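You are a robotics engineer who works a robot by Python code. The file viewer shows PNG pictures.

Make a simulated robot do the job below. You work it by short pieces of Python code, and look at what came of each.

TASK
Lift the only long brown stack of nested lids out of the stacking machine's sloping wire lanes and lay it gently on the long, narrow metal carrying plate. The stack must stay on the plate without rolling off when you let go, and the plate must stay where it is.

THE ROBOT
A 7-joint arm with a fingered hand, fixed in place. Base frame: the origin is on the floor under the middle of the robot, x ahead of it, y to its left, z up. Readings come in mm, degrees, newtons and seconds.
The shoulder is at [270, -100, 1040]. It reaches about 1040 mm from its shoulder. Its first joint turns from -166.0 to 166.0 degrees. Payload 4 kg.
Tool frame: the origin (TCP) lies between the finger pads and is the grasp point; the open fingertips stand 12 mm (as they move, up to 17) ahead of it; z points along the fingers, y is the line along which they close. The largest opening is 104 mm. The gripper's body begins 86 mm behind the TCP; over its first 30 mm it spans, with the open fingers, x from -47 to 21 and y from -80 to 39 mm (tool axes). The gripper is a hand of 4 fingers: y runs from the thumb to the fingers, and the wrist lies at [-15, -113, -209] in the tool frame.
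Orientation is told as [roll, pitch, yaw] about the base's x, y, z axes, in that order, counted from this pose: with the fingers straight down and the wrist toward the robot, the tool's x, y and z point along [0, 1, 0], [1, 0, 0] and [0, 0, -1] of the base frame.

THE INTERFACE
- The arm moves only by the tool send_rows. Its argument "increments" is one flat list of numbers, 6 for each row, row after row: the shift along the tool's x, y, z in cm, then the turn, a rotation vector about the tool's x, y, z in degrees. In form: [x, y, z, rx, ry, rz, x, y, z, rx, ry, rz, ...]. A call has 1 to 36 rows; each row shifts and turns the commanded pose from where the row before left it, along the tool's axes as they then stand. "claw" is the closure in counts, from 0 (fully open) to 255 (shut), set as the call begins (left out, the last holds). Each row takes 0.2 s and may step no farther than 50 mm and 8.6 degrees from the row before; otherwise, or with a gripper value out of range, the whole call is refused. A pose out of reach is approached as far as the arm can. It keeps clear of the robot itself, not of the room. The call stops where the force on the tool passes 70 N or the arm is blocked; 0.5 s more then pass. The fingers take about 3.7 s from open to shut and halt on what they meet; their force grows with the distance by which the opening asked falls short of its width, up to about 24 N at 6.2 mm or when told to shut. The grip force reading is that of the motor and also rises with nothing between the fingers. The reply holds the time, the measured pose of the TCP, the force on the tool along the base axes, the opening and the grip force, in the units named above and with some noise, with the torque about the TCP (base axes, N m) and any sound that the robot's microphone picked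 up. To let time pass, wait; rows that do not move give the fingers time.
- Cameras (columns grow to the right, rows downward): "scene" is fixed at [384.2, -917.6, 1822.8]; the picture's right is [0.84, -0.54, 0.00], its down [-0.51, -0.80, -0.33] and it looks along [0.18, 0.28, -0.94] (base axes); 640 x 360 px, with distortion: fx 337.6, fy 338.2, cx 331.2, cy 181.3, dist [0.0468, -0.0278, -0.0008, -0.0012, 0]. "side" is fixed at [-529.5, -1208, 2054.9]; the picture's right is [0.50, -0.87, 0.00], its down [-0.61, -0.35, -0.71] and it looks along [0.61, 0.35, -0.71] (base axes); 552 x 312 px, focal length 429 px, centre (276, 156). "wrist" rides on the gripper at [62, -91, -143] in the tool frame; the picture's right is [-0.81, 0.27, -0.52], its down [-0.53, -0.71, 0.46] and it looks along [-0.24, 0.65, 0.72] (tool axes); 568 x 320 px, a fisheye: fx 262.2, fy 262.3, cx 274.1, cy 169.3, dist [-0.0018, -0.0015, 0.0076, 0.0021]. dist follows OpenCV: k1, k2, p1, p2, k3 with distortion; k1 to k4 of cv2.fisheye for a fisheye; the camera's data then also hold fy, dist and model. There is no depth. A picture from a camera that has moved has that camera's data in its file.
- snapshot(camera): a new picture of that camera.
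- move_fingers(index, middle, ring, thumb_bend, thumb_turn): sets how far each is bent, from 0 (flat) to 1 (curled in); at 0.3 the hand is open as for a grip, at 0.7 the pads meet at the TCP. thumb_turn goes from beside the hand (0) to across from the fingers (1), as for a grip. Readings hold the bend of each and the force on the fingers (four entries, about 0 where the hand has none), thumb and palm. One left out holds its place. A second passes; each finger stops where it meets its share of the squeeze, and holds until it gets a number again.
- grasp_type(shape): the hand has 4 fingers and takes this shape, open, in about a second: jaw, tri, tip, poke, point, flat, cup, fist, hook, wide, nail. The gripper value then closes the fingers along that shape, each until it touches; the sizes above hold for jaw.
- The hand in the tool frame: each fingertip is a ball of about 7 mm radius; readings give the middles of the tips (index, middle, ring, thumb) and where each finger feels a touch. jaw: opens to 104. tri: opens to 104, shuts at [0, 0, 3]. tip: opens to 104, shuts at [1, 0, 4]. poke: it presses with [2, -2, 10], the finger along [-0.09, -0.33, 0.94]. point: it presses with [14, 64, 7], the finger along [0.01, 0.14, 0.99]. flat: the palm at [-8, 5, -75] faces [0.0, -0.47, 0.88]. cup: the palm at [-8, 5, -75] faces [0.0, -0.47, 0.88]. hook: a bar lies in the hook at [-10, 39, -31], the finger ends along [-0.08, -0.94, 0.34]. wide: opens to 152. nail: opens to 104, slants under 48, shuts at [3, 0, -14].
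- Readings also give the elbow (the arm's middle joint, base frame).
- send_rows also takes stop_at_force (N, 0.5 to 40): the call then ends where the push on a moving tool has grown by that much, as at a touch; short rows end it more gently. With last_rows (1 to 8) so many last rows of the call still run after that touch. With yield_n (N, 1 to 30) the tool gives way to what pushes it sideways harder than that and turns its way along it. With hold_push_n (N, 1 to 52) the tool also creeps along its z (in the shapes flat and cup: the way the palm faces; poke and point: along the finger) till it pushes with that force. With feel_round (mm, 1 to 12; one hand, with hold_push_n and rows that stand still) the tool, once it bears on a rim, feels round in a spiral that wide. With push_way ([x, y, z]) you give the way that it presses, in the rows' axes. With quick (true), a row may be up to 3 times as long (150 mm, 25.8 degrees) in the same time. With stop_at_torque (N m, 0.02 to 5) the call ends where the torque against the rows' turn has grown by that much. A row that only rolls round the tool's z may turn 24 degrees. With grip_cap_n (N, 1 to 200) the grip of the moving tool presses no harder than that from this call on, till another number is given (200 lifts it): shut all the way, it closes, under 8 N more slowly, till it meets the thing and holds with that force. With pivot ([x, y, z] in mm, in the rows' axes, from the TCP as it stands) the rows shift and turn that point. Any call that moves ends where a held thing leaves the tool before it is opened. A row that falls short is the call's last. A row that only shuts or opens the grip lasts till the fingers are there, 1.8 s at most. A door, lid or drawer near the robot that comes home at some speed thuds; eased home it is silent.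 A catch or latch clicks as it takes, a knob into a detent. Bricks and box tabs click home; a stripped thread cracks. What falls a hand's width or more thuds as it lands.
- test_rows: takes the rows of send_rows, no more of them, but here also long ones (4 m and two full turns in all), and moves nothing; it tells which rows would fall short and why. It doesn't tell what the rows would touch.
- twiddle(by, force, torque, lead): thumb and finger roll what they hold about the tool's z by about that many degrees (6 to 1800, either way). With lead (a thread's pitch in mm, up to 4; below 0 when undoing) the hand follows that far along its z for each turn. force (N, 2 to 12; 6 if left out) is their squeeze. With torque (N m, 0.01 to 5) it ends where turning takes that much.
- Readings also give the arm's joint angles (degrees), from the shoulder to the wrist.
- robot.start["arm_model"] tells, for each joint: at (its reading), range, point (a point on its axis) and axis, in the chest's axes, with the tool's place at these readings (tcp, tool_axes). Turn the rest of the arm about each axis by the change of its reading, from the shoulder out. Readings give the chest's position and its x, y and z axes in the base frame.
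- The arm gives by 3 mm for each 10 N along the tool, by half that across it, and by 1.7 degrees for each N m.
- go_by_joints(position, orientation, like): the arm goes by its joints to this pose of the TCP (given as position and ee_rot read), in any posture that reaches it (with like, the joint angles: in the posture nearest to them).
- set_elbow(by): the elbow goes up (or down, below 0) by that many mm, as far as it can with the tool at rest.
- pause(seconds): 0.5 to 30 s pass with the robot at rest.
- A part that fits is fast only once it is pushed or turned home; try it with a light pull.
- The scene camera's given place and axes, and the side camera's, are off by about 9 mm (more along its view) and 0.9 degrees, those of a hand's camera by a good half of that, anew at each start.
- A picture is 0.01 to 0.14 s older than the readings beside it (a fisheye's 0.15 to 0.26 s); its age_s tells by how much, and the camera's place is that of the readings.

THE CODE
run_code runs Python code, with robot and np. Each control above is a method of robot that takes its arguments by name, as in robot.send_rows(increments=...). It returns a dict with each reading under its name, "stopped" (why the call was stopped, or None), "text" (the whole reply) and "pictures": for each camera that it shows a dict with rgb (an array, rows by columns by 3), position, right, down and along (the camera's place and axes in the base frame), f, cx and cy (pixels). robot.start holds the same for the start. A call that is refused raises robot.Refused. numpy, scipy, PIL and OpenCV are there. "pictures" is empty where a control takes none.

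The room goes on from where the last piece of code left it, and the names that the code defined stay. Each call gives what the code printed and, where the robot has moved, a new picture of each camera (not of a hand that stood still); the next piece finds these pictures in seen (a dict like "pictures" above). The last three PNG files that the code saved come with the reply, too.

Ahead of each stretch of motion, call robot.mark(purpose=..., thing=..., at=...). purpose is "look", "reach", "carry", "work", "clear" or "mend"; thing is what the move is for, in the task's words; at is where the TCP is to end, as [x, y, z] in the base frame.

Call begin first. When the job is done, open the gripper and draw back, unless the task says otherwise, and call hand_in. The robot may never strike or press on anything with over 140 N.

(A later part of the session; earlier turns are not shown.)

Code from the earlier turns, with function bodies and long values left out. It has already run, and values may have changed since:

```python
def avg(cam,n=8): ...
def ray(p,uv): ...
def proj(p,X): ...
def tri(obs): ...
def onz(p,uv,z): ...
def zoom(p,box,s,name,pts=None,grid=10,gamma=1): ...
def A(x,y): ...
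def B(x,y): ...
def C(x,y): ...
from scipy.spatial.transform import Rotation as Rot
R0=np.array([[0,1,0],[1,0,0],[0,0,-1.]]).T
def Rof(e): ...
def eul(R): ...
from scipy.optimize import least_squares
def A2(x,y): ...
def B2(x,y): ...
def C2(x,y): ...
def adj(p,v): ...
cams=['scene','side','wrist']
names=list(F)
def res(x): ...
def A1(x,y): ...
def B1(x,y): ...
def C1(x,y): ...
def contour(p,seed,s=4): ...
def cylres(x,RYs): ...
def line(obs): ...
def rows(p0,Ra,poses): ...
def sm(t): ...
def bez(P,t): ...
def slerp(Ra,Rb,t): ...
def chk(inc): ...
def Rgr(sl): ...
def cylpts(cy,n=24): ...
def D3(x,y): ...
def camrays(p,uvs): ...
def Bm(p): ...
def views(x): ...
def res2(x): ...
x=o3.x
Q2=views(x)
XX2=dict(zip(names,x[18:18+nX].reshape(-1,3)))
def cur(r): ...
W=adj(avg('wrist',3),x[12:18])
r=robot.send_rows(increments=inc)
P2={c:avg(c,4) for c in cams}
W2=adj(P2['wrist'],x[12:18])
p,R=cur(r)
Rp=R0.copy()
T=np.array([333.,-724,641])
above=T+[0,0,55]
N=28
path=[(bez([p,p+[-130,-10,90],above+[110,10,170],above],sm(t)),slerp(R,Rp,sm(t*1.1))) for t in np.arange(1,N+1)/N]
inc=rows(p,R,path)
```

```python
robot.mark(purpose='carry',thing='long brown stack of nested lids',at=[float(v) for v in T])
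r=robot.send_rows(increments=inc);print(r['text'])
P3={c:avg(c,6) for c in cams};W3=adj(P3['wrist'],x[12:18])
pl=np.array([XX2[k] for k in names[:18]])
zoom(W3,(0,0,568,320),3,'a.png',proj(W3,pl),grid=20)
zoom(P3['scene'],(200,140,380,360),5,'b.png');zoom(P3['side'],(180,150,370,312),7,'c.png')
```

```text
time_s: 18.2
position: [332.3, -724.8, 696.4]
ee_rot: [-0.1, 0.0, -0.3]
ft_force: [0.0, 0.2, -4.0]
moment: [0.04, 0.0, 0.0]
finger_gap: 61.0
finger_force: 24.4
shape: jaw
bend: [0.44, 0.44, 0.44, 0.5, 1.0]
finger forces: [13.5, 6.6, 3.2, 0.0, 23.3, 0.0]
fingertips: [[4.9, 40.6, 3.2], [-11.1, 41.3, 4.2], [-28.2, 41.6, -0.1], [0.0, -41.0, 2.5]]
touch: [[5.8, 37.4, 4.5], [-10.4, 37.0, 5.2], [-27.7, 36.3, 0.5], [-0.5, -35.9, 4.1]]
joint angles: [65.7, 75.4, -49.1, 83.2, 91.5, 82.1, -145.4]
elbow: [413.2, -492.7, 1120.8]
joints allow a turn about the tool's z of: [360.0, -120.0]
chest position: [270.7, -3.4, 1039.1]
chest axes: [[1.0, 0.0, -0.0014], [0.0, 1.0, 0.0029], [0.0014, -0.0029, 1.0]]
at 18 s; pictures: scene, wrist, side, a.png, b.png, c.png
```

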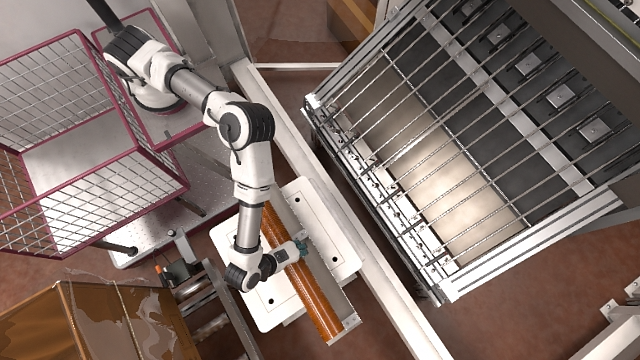

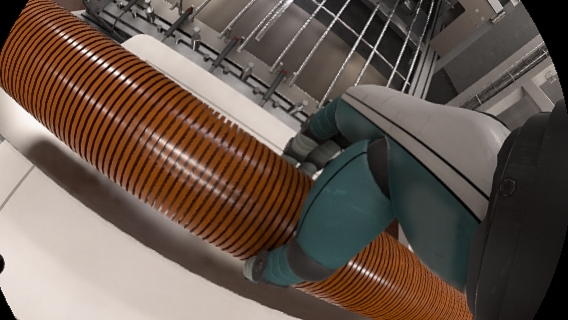

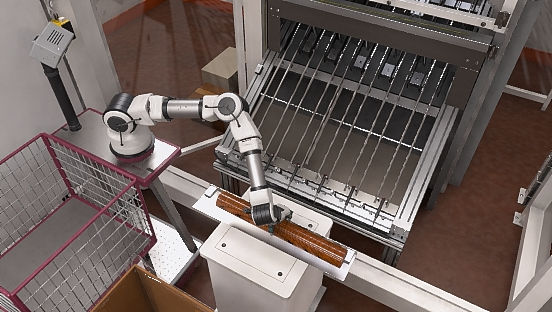

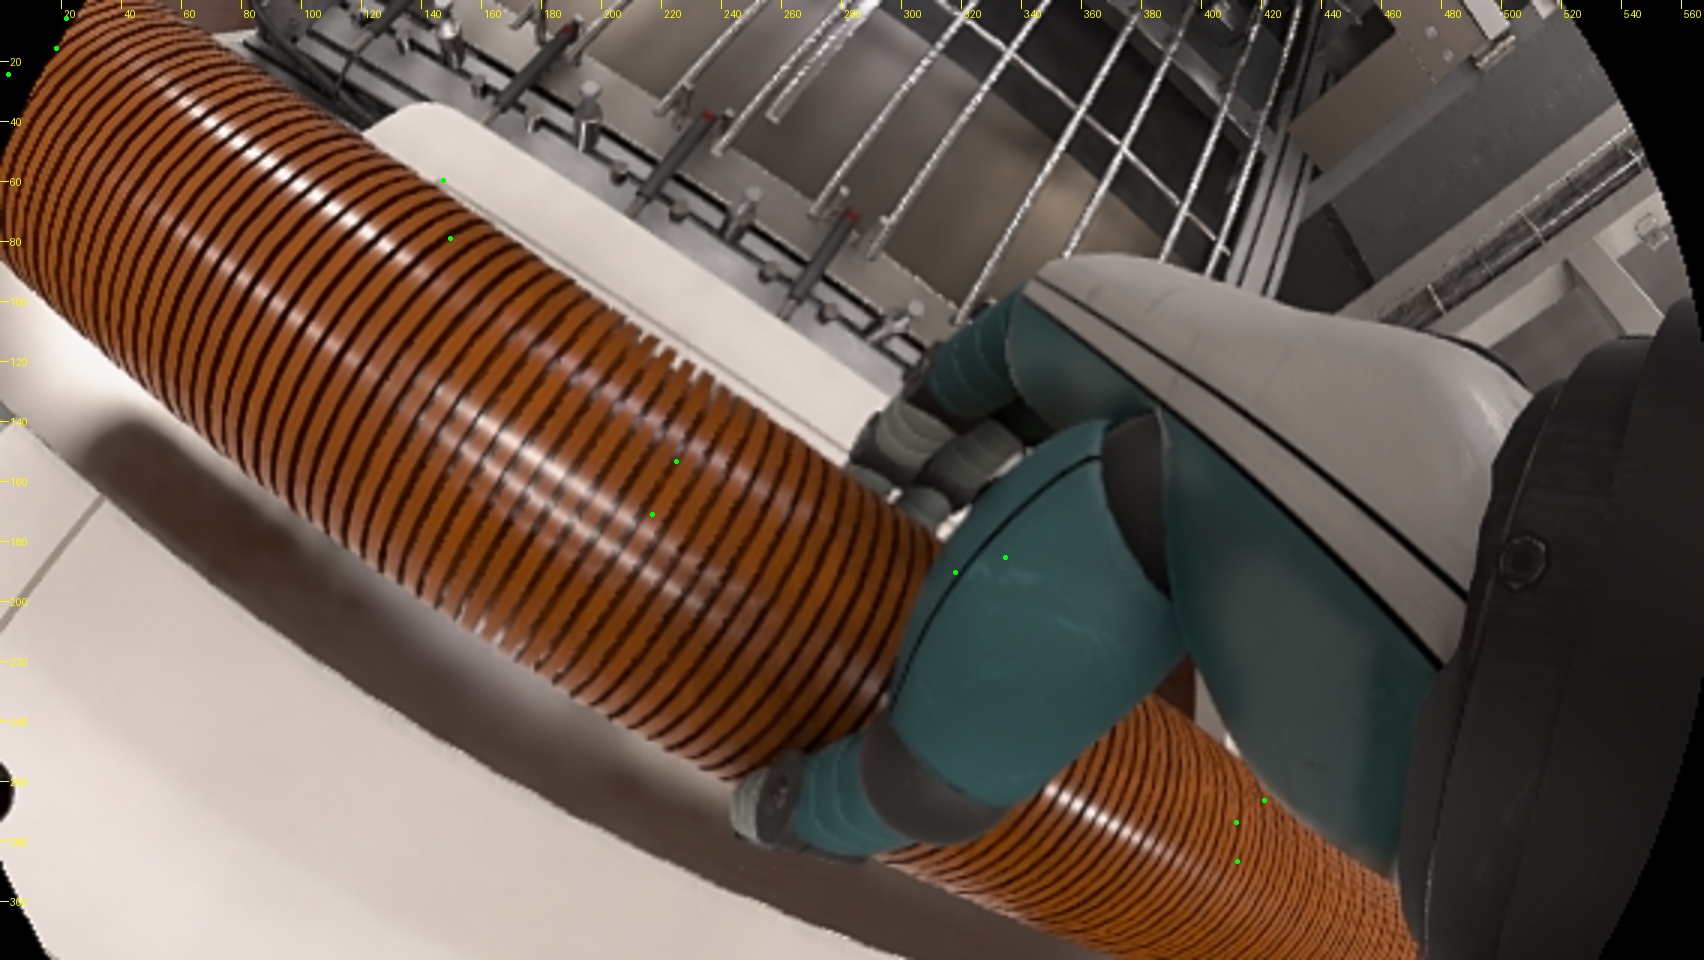

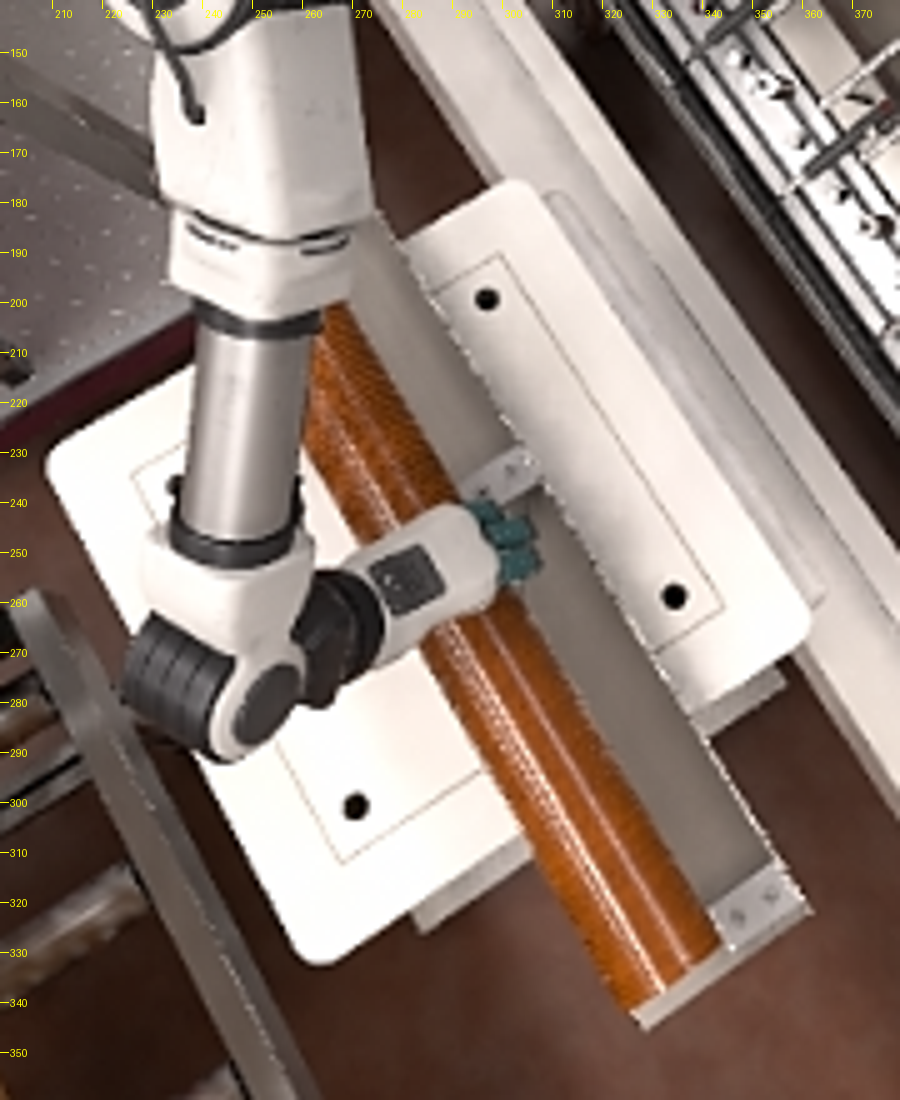

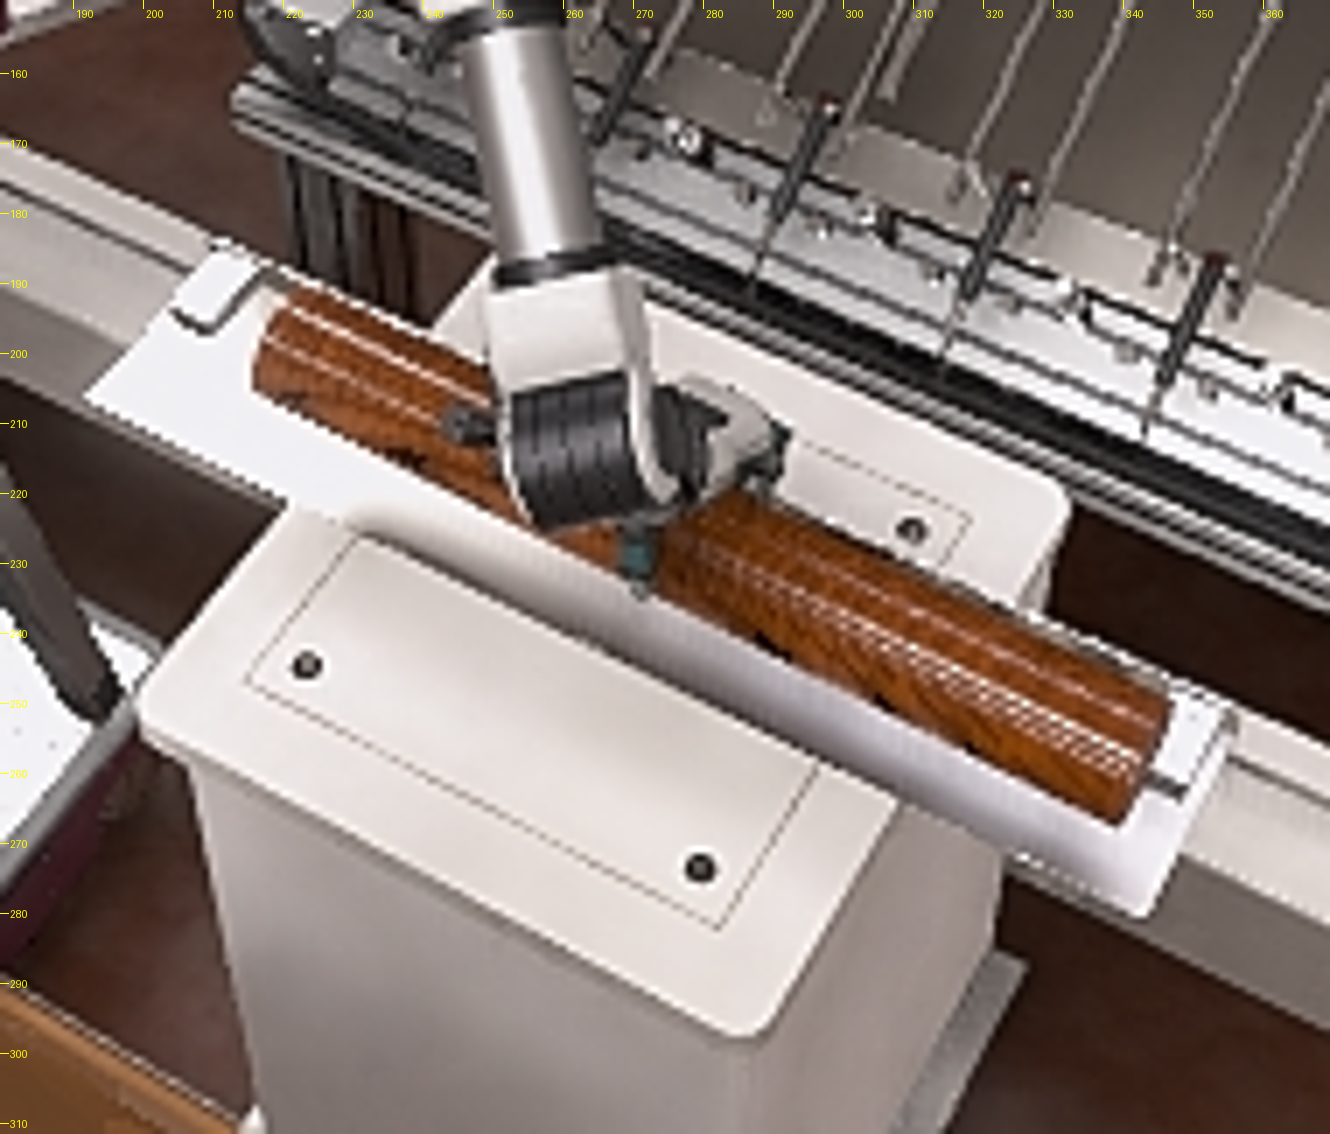

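```python
def A4(x,y): return (200+x/5-.5,140+y/5-.5)
def B4(x,y): return (180+x/7-.5,150+y/7-.5)
sc=[A4(*q) for q in [(347,303),(400,390),(455,480),(310,460),(350,530),(520,597),(600,733),(700,905),(430,675),(500,797),(610,993),(635,1013),(668,993),(700,965)]]
sd=[B4(*q) for q in [(320,295),(400,332),(480,370),(270,402),(400,466),(520,527),(800,515),(950,590),(1150,688),(700,618),(900,718),(1100,818),(258,345),(280,308),(1142,778),(1163,735)]]
wr=[D3(*q) for q in [(200,28),(350,128),(500,229),(750,402),(830,457),(30,293),(150,395),(300,520),(420,603),(600,708),(720,775),(930,880),(1080,938),(1200,735),(1290,820)]]
obs=[(Q2['scene']['position'],np.array([ray(Q2['scene'],u)[1] for u in sc])),(Q2['side']['position'],np.array([ray(Q2['side'],u)[1] for u in sd]))]
f=least_squares(cylres,[333,-998,695,333,-458,695,35],args=(obs,),diff_step=1e-4);print(f.x.round(1),f.fun.std())
ow=[(W3['position'],np.array([ray(W3,u)[1] for u in wr]))]
f=least_squares(cylres,[333,-998,695,333,-458,695,35],args=(obs+ow,),diff_step=1e-4);print(f.x.round(1),f.fun.std())
for n,q in dict(m1=(541,585),m2=(568,628),r1=(851,1097),r2=(878,1142),l1=(282,146),l2=(305,187)).items(): print(n,onz(Q2['scene'],A(*q),625).round(1))
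for q in [(5,405),(105,492),(300,637),(600,823),(880,948)]: print('edge',onz(W3,D3(*q),603).round(1))
print('line',onz(W3,D3(100,497),602),onz(W3,D3(5,622),602),onz(W3,D3(600,287),602),XX2['rect_far_l'])
print(proj(W3,[XX2['red2'],(XX2['red2']+XX2['red4'])/2,XX2['red4']]),D3(567,31),D3(709,117),D3(852,215))
```

```text
[  331.8 -1007.6   688.6   336.6  -459.5   692.3    36. ] 1.5050973643805694
[  332.6 -1007.6   683.7   335.7  -460.8   695.8    35.9] 1.7776537638091963
m1 [ 367.3 -665.6  625. ]
m2 [ 367.9 -695.8  625. ]
r1 [ 369.9 -994.8  625. ]
r2 [  370.1 -1021.1   625. ]
l1 [ 369.7 -338.   625. ]
l2 [ 368.8 -370.2  625. ]
edge [ 295.9 -475.4  603. ]
edge [ 296.6 -528.5  603. ]
edge [ 298.3 -608.8  603. ]
edge [ 296.8 -711.8  603. ]
edge [ 295.7 -816.8  603. ]
line [ 294.62078134 -527.74763465  602.        ] [ 246.55504379 -528.91889595  602.        ] [ 484.18078924 -616.09202187  602.        ] [ 486.93988292 -528.81988372  601.98702978]
[[189.63527496   8.81125414]
 [236.74083305  37.92716928]
 [285.28714327  71.30134247]] (188.5, 9.833333333333334) (235.83333333333334, 38.5) (283.5, 71.16666666666667)
at 18 s; pictures: none, as the robot has not moved
```

```python
p,R=cur(r);Rp=Rot.from_euler('xz',[-0.7,0.45],degrees=True).as_matrix()@R
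T=np.array([329.,-718,644])
zs=[692,687,682,677,672,667,662,658,655,652.5,650.5]+list(np.arange(649,634,-1.))
path=[(np.r_[p[:2]+(T-p)[:2]*sm((i+1)/7),z],slerp(R,Rp,sm((i+1)/7))) for i,z in enumerate(zs)]
inc=rows(p,R,path);chk(inc)
robot.mark(purpose='carry',thing='long brown stack of nested lids',at=[float(v) for v in T])
r=robot.send_rows(increments=inc,stop_at_force=2.5);print(r['text'])
P4={c:avg(c,4) for c in cams};W4=adj(P4['wrist'],x[12:18])
zoom(W4,(0,0,568,320),3,'a.png',proj(W4,pl),grid=20)
zoom(P4['scene'],(200,140,380,360),5,'b.png');zoom(P4['side'],(180,150,370,312),7,'c.png')
```

```text
26 rows, max 0.53 0.18
time_s: 22.1
position: [329.6, -717.0, 648.1]
ee_rot: [-0.5, 0.1, 0.4]
ft_force: [0.4, 1.5, -2.1]
moment: [0.03, -0.02, -0.03]
finger_gap: 61.0
finger_force: 24.0
shape: jaw
bend: [0.44, 0.44, 0.44, 0.5, 1.0]
finger forces: [13.5, 6.6, 3.4, 0.0, 23.3, 0.1]
fingertips: [[4.9, 40.6, 3.2], [-11.1, 41.3, 4.2], [-28.2, 41.6, -0.1], [0.0, -41.0, 2.5]]
touch: [[4.6, 37.0, 4.0], [-11.0, 37.2, 4.6], [-28.1, 36.0, 1.0], [0.4, -36.2, 3.9]]
joint angles: [66.8, 79.6, -47.0, 82.0, 94.2, 80.1, -148.8]
elbow: [409.0, -500.0, 1089.4]
joints allow a turn about the tool's z of: [360.0, -50.0]
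chest position: [270.7, -3.3, 1039.1]
chest axes: [[1.0, 0.0, -0.0014], [0.0, 1.0, 0.0028], [0.0014, -0.0028, 1.0]]
stopped in row 17: the force on the tool changed by as much as was asked; the commanded pose now lies on the row's line, as far along as the tool got
at 22 s; pictures: scene, wrist, side, a.png, b.png, c.png
```

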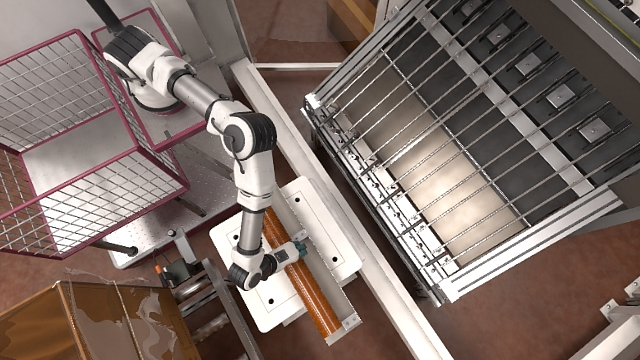

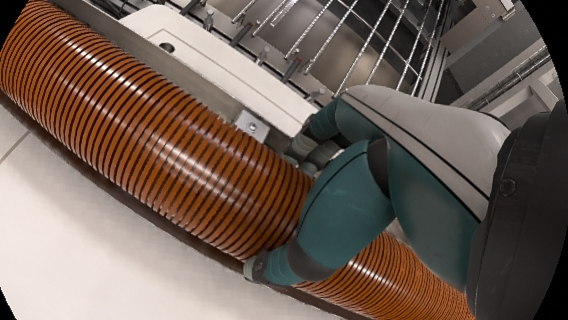

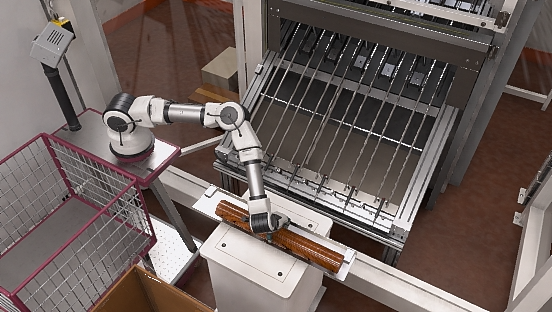

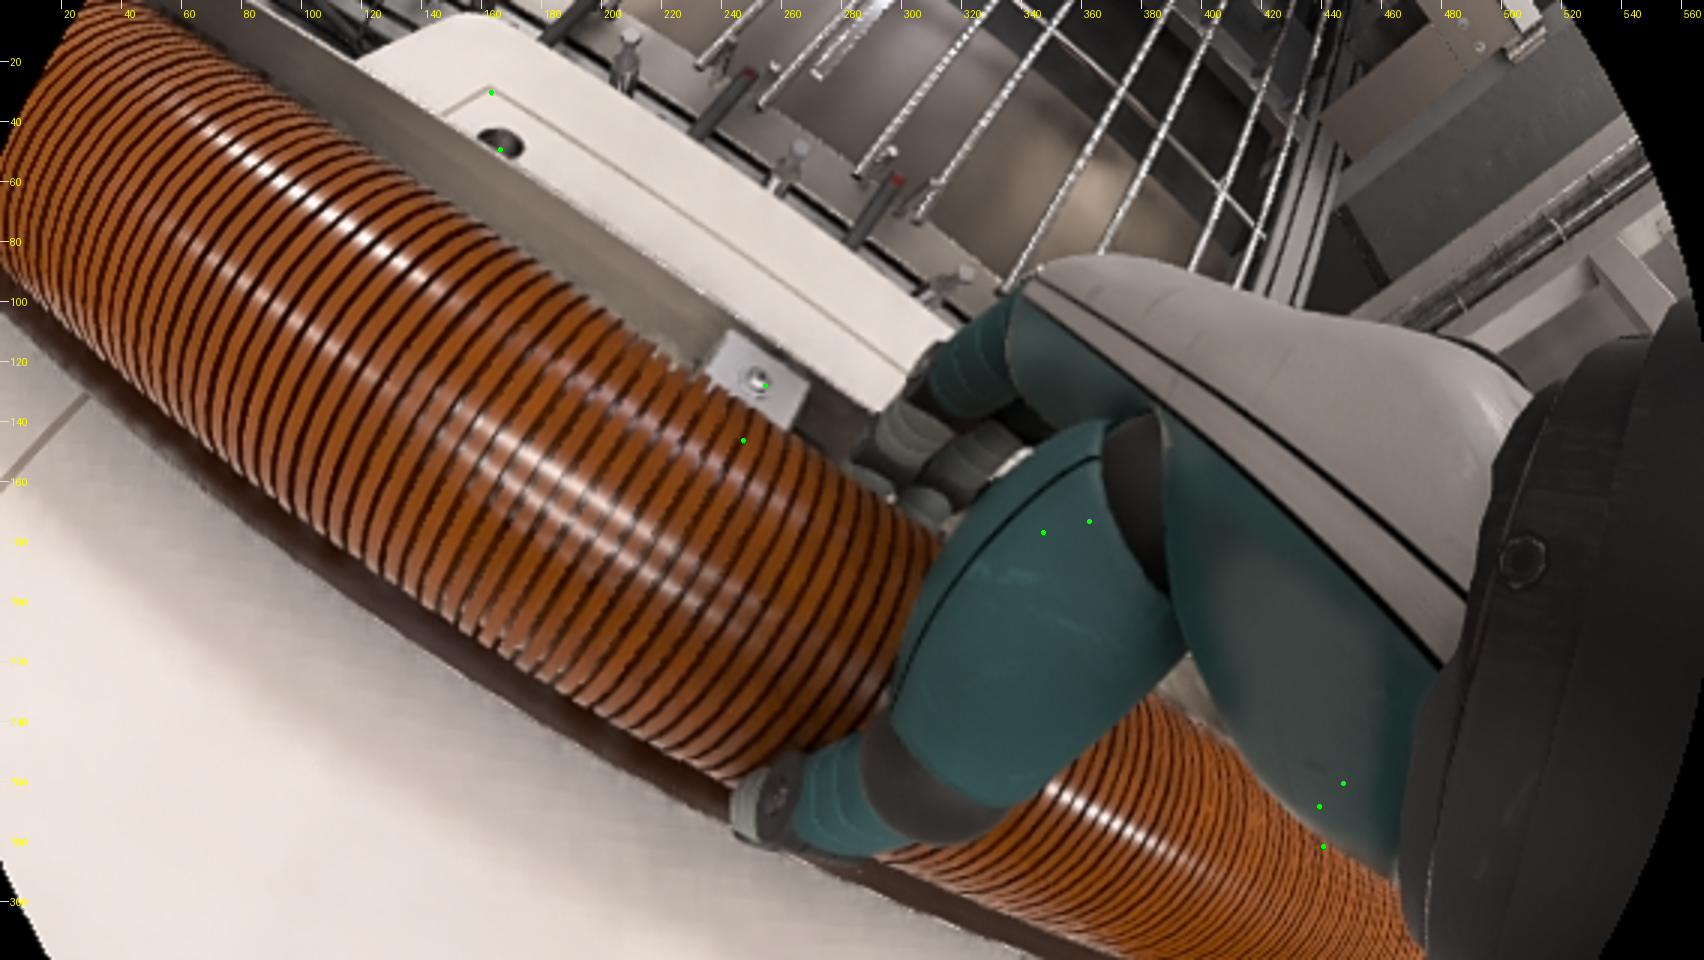

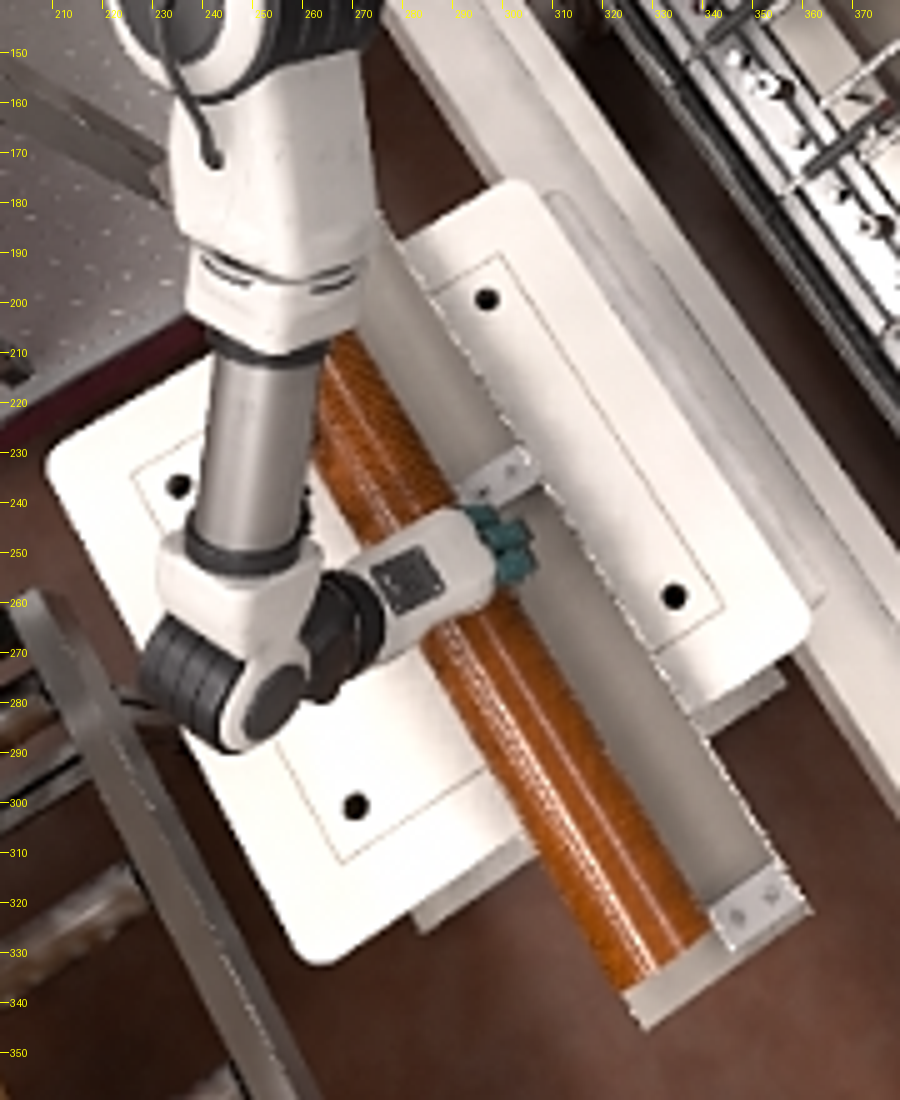

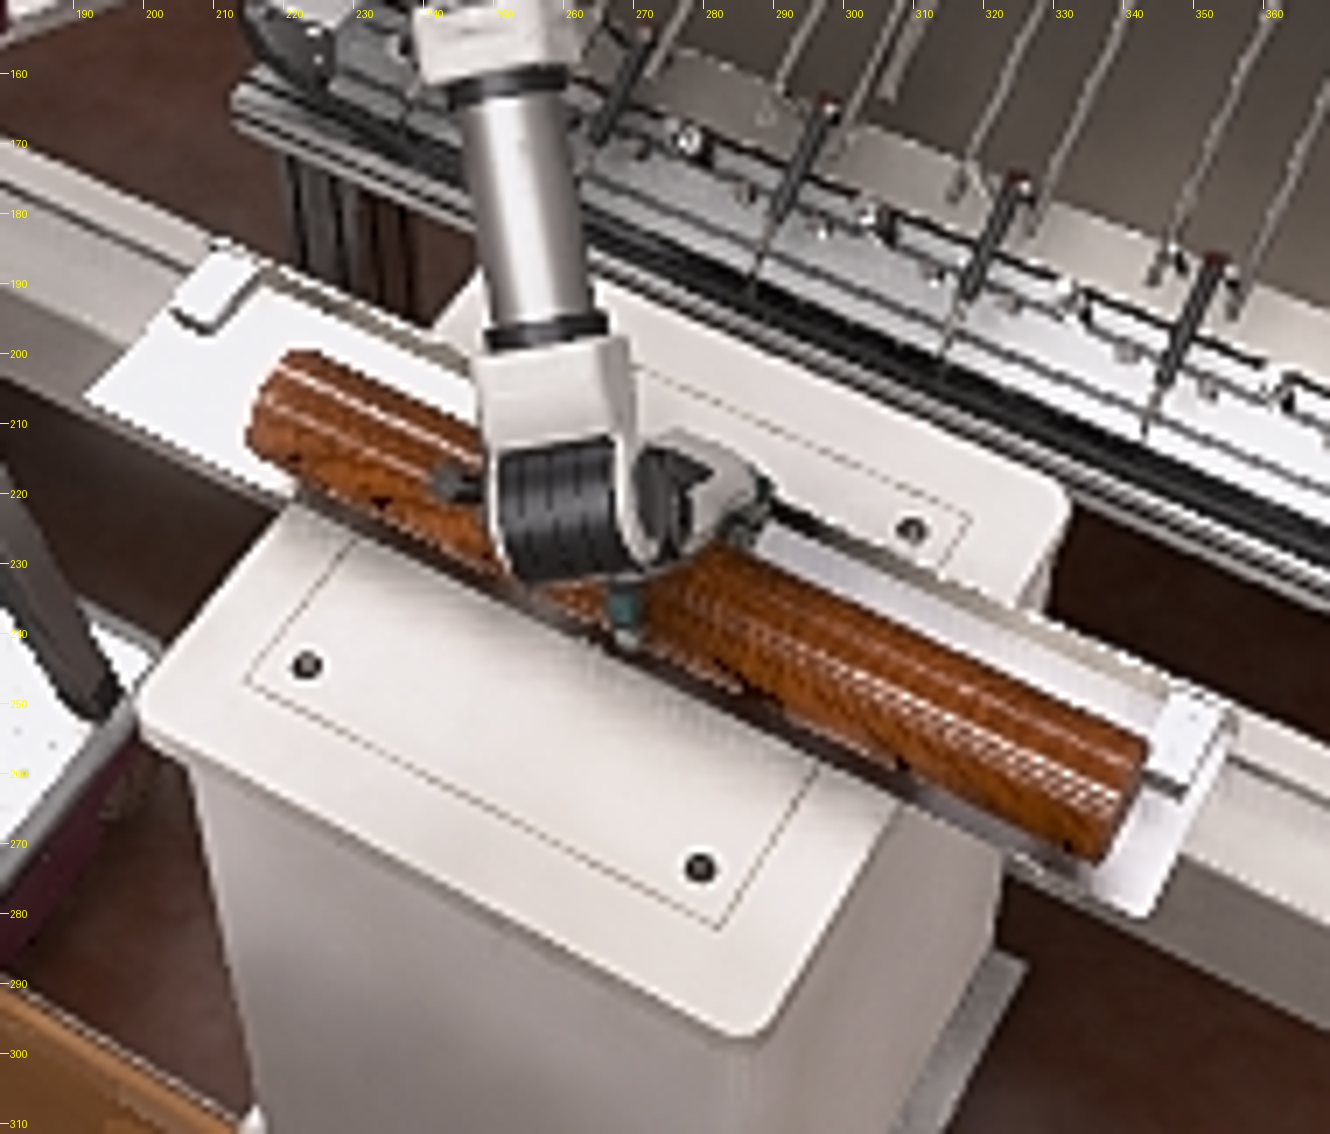

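```python
r=robot.send_rows(increments=[0,0,.07,0,0,0]+[0]*18);print(r['text'])
```

```text
time_s: 23.0
position: [329.6, -717.4, 648.0]
ee_rot: [-0.5, 0.0, 0.2]
ft_force: [0.2, -1.0, -1.3]
mean force: [0.28, 0.31, -1.65]
moment: [-0.03, -0.02, -0.07]
finger_gap: 61.0
finger_force: 24.1
shape: jaw
bend: [0.44, 0.44, 0.44, 0.5, 1.0]
finger forces: [14.2, 6.6, 3.2, 0.0, 23.5, 0.1]
fingertips: [[6.7, 40.8, 3.5], [-11.1, 41.3, 4.2], [-28.2, 41.6, -0.1], [0.0, -41.0, 2.5]]
touch: [[6.5, 37.4, 4.1], [-11.8, 37.2, 4.3], [-28.2, 36.5, 0.7], [-0.3, -35.4, 4.0]]
joint angles: [66.9, 79.7, -47.0, 82.0, 94.2, 80.1, -148.7]
elbow: [406.4, -500.4, 1087.6]
joints allow a turn about the tool's z of: [360.0, -50.0]
chest position: [270.7, -3.2, 1039.1]
chest axes: [[1.0, 0.0, -0.0014], [0.0, 1.0, 0.0027], [0.0014, -0.0027, 1.0]]
at 23 s; pictures: scene, wrist, side
```

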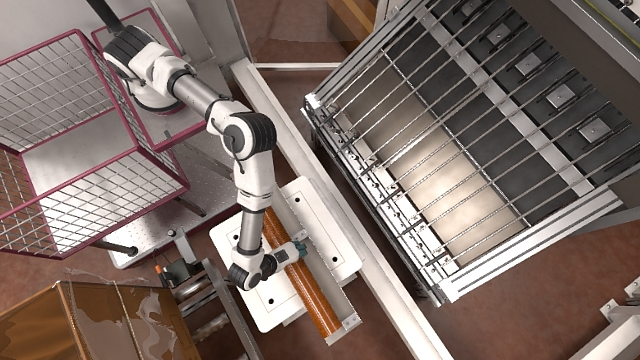

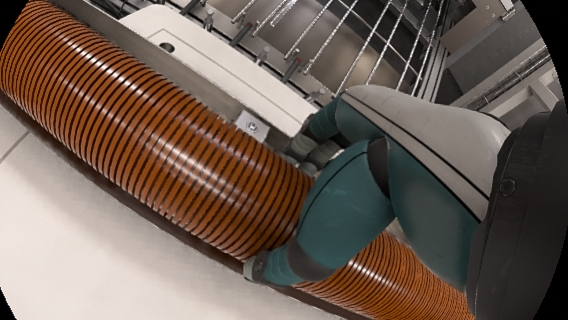

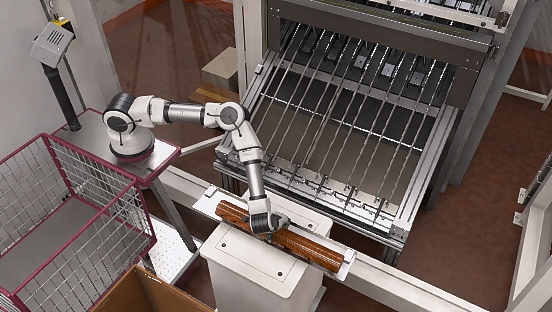

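```python
robot.mark(purpose='clear',thing='long brown stack of nested lids',at=[329.6,-717.4,648.0])
r=robot.send_rows(increments=[0,0,.05,0,0,0]+[0]*12,claw=255,grip_cap_n=3);print(r['text'])
r=robot.send_rows(increments=[0]*24,claw=72);print(r['text'])
Wa=r['pictures'].get('wrist')
P5={c:avg(c,3) for c in cams}
zoom(P5['wrist'],(0,0,568,320),3,'a.png',grid=20)
zoom(P5['scene'],(200,140,380,360),5,'b.png')
```

```text
time_s: 24.1
position: [329.6, -717.2, 648.1]
ee_rot: [-0.5, -0.1, 0.2]
ft_force: [1.1, -0.2, -0.5]
mean force: [0.84, -0.55, -1.15]
moment: [0.0, 0.0, 0.02]
finger_gap: 67.7
finger_force: 3.5
shape: jaw
bend: [0.44, 0.43, 0.44, 0.44, 0.99]
finger forces: [3.5, 1.8, 1.0, 0.1, 5.5, 0.0]
fingertips: [[6.7, 40.8, 3.5], [-11.1, 42.5, 4.4], [-28.2, 41.6, -0.1], [0.5, -42.2, 3.6]]
touch: [[5.9, 36.7, 6.2], [-10.7, 35.9, 5.7], [-27.8, 35.6, 0.7], [-0.7, -37.0, 4.8]]
joint angles: [66.9, 79.6, -47.0, 82.0, 94.2, 80.1, -148.7]
elbow: [406.4, -500.4, 1087.6]
joints allow a turn about the tool's z of: [360.0, -50.0]
chest position: [270.7, -3.2, 1039.1]
chest axes: [[1.0, 0.0, -0.0014], [0.0, 1.0, 0.0027], [0.0014, -0.0027, 1.0]]
time_s: 25.4
position: [329.7, -717.3, 647.6]
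ee_rot: [-0.5, 0.1, 0.4]
ft_force: [0.4, -0.5, 0.3]
mean force: [0.09, -0.16, 0.18]
moment: [0.0, -0.03, -0.01]
finger_gap: 74.1
finger_force: 0.0
shape: jaw
bend: [0.41, 0.41, 0.42, 0.42, 0.99]
finger forces: [0.1, 0.0, 0.0, 0.1, 0.1, 0.1]
fingertips: [[5.7, 44.8, 4.1], [-11.3, 45.1, 4.1], [-28.2, 45.0, 0.4], [-0.2, -46.3, 2.8]]
joint angles: [66.9, 79.7, -46.9, 82.0, 94.2, 80.0, -148.8]
elbow: [406.4, -500.4, 1087.6]
joints allow a turn about the tool's z of: [360.0, -50.0]
chest position: [270.6, -3.1, 1039.1]
chest axes: [[1.0, 0.0, -0.0014], [0.0, 1.0, 0.0026], [0.0014, -0.0026, 1.0]]
at 25 s; pictures: scene, wrist, side, a.png, b.png
```

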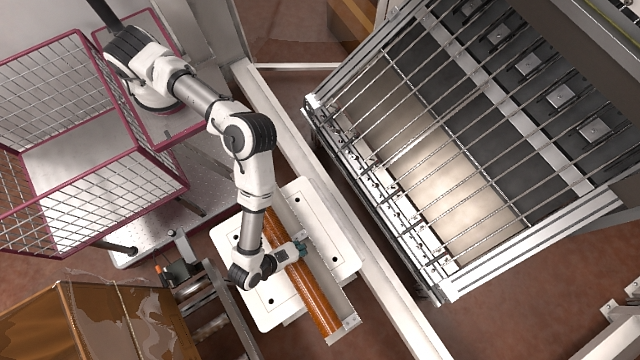

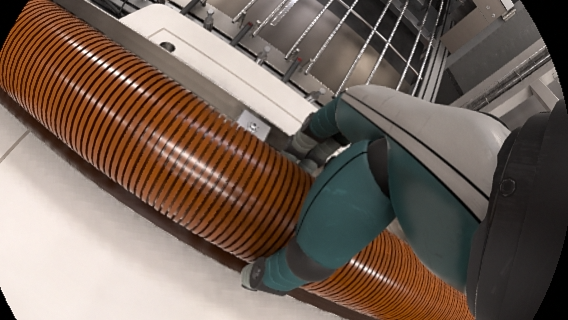

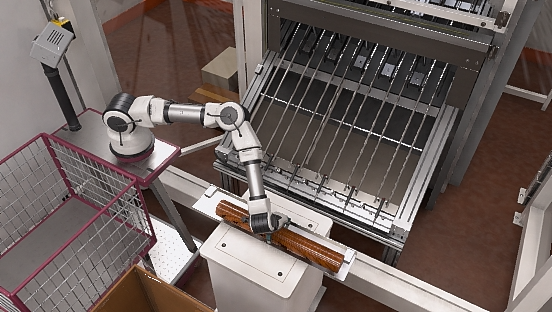

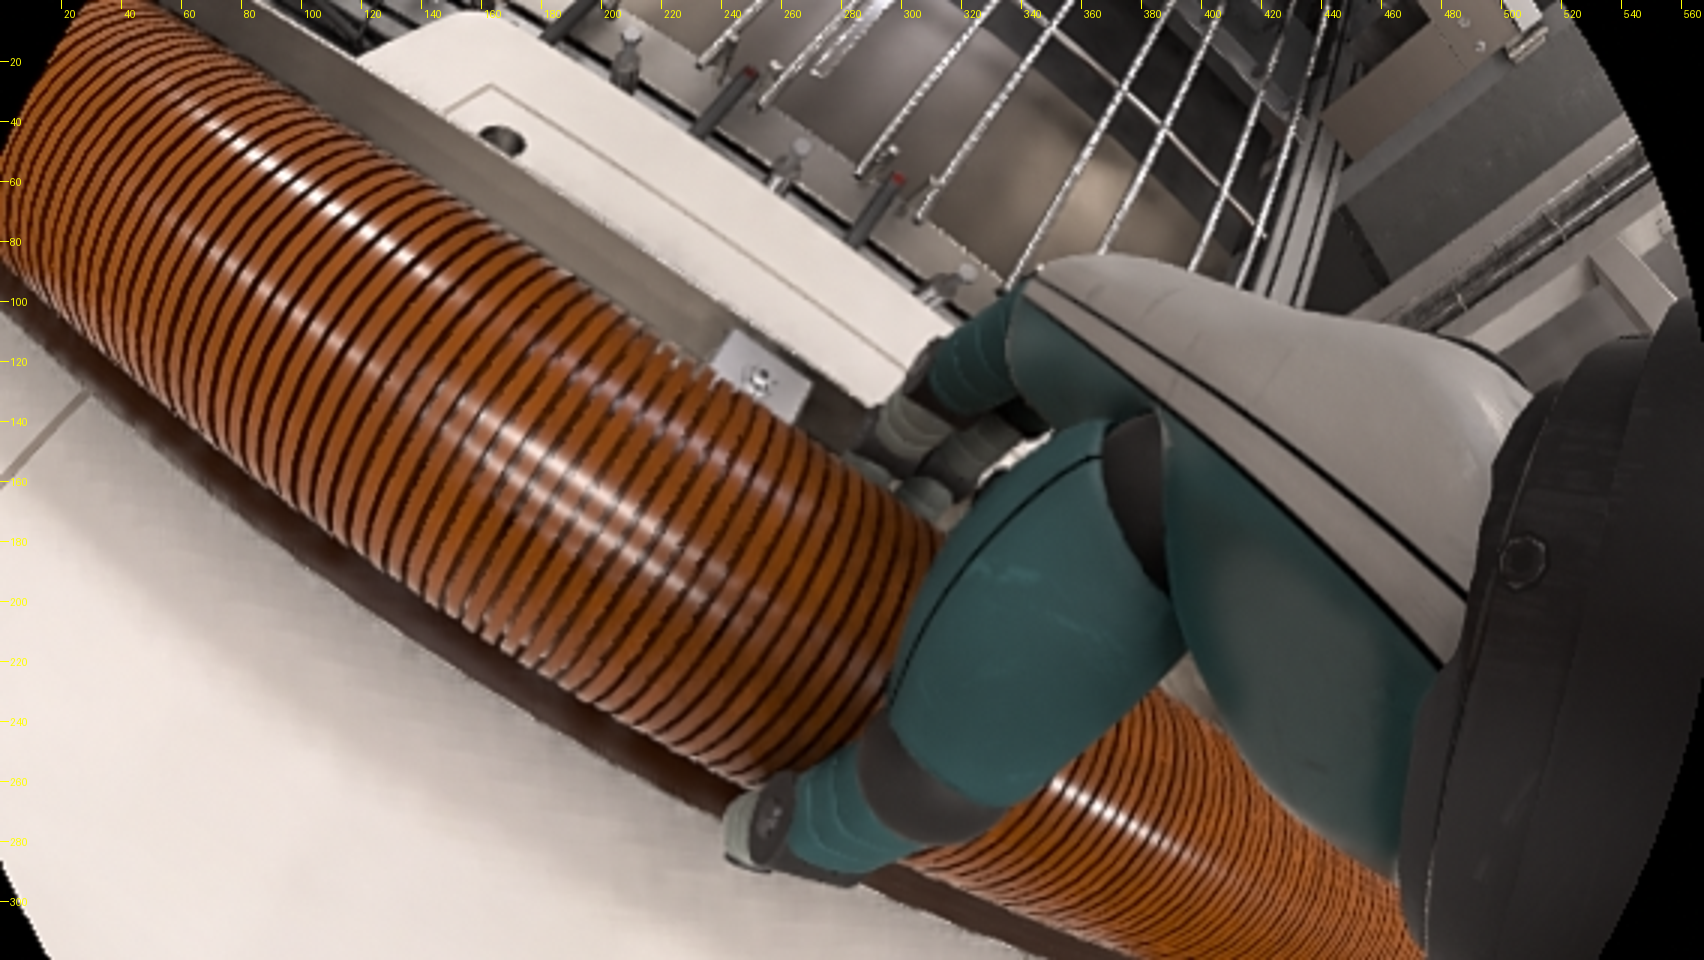

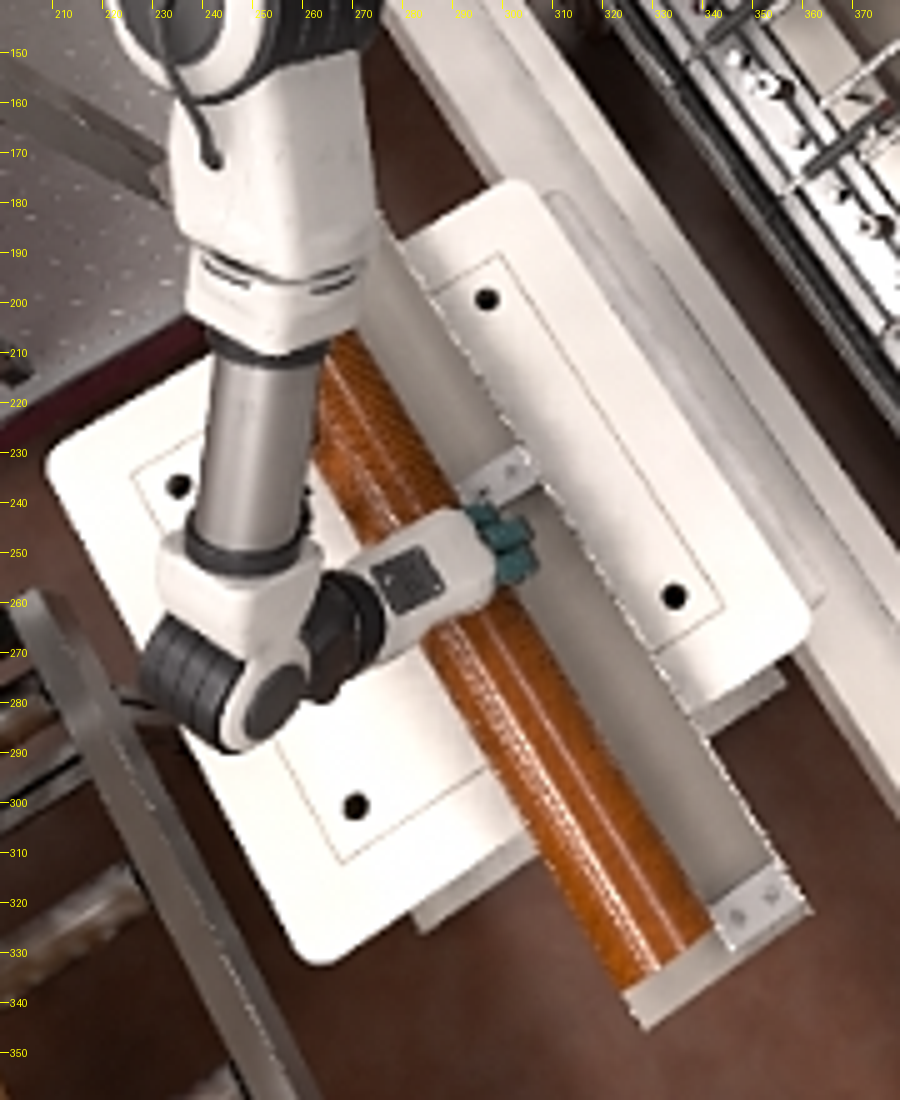

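```python
def edge(p):
    im=p['rgb'].astype(float);m=np.clip(((im[...,0]-im[...,2])/(im.sum(2)+1)-.1)/.15,0,1)
    yy,xx=np.mgrid[:320,:568];line_=(28+(xx*3-200)*(402-28)/550)/3
    band=(np.abs(yy-line_)<14)&(xx>90)&(xx<200)
    return (m*band).sum()/109
p,R=cur(r);up=p+[0,0,170]
robot.mark(purpose='clear',thing='long brown stack of nested lids',at=[float(v) for v in up])
r=robot.send_rows(increments=[0]*6,claw=0)
w=robot.snapshot(camera='wrist')['pictures']['wrist']
e=[edge(q) for q in (P4['wrist'],P5['wrist'],seen['wrist'],w)];print(e,r['finger_gap'],r['time_s'])
if abs(e[3]-e[1])<0.7 and r['finger_gap']>95:
    N=9;path=[(p+(up-p)*sm(t),R) for t in np.arange(1,N+1)/N]
    r=robot.send_rows(increments=rows(p,R,path));print(r['text'])
P6={c:avg(c,4) for c in cams}
zoom(P6['wrist'],(0,0,568,320),3,'a.png',grid=20)
zoom(P6['scene'],(200,140,380,360),5,'b.png');zoom(P6['side'],(180,150,370,312),7,'c.png')
```

```text
[np.float64(10.940746377532195), np.float64(13.854803137932814), np.float64(13.813701828479921), np.float64(17.83808085463146)] 102.6 26.2
at 26 s; pictures: scene, wrist, side, a.png, b.png, c.png
```

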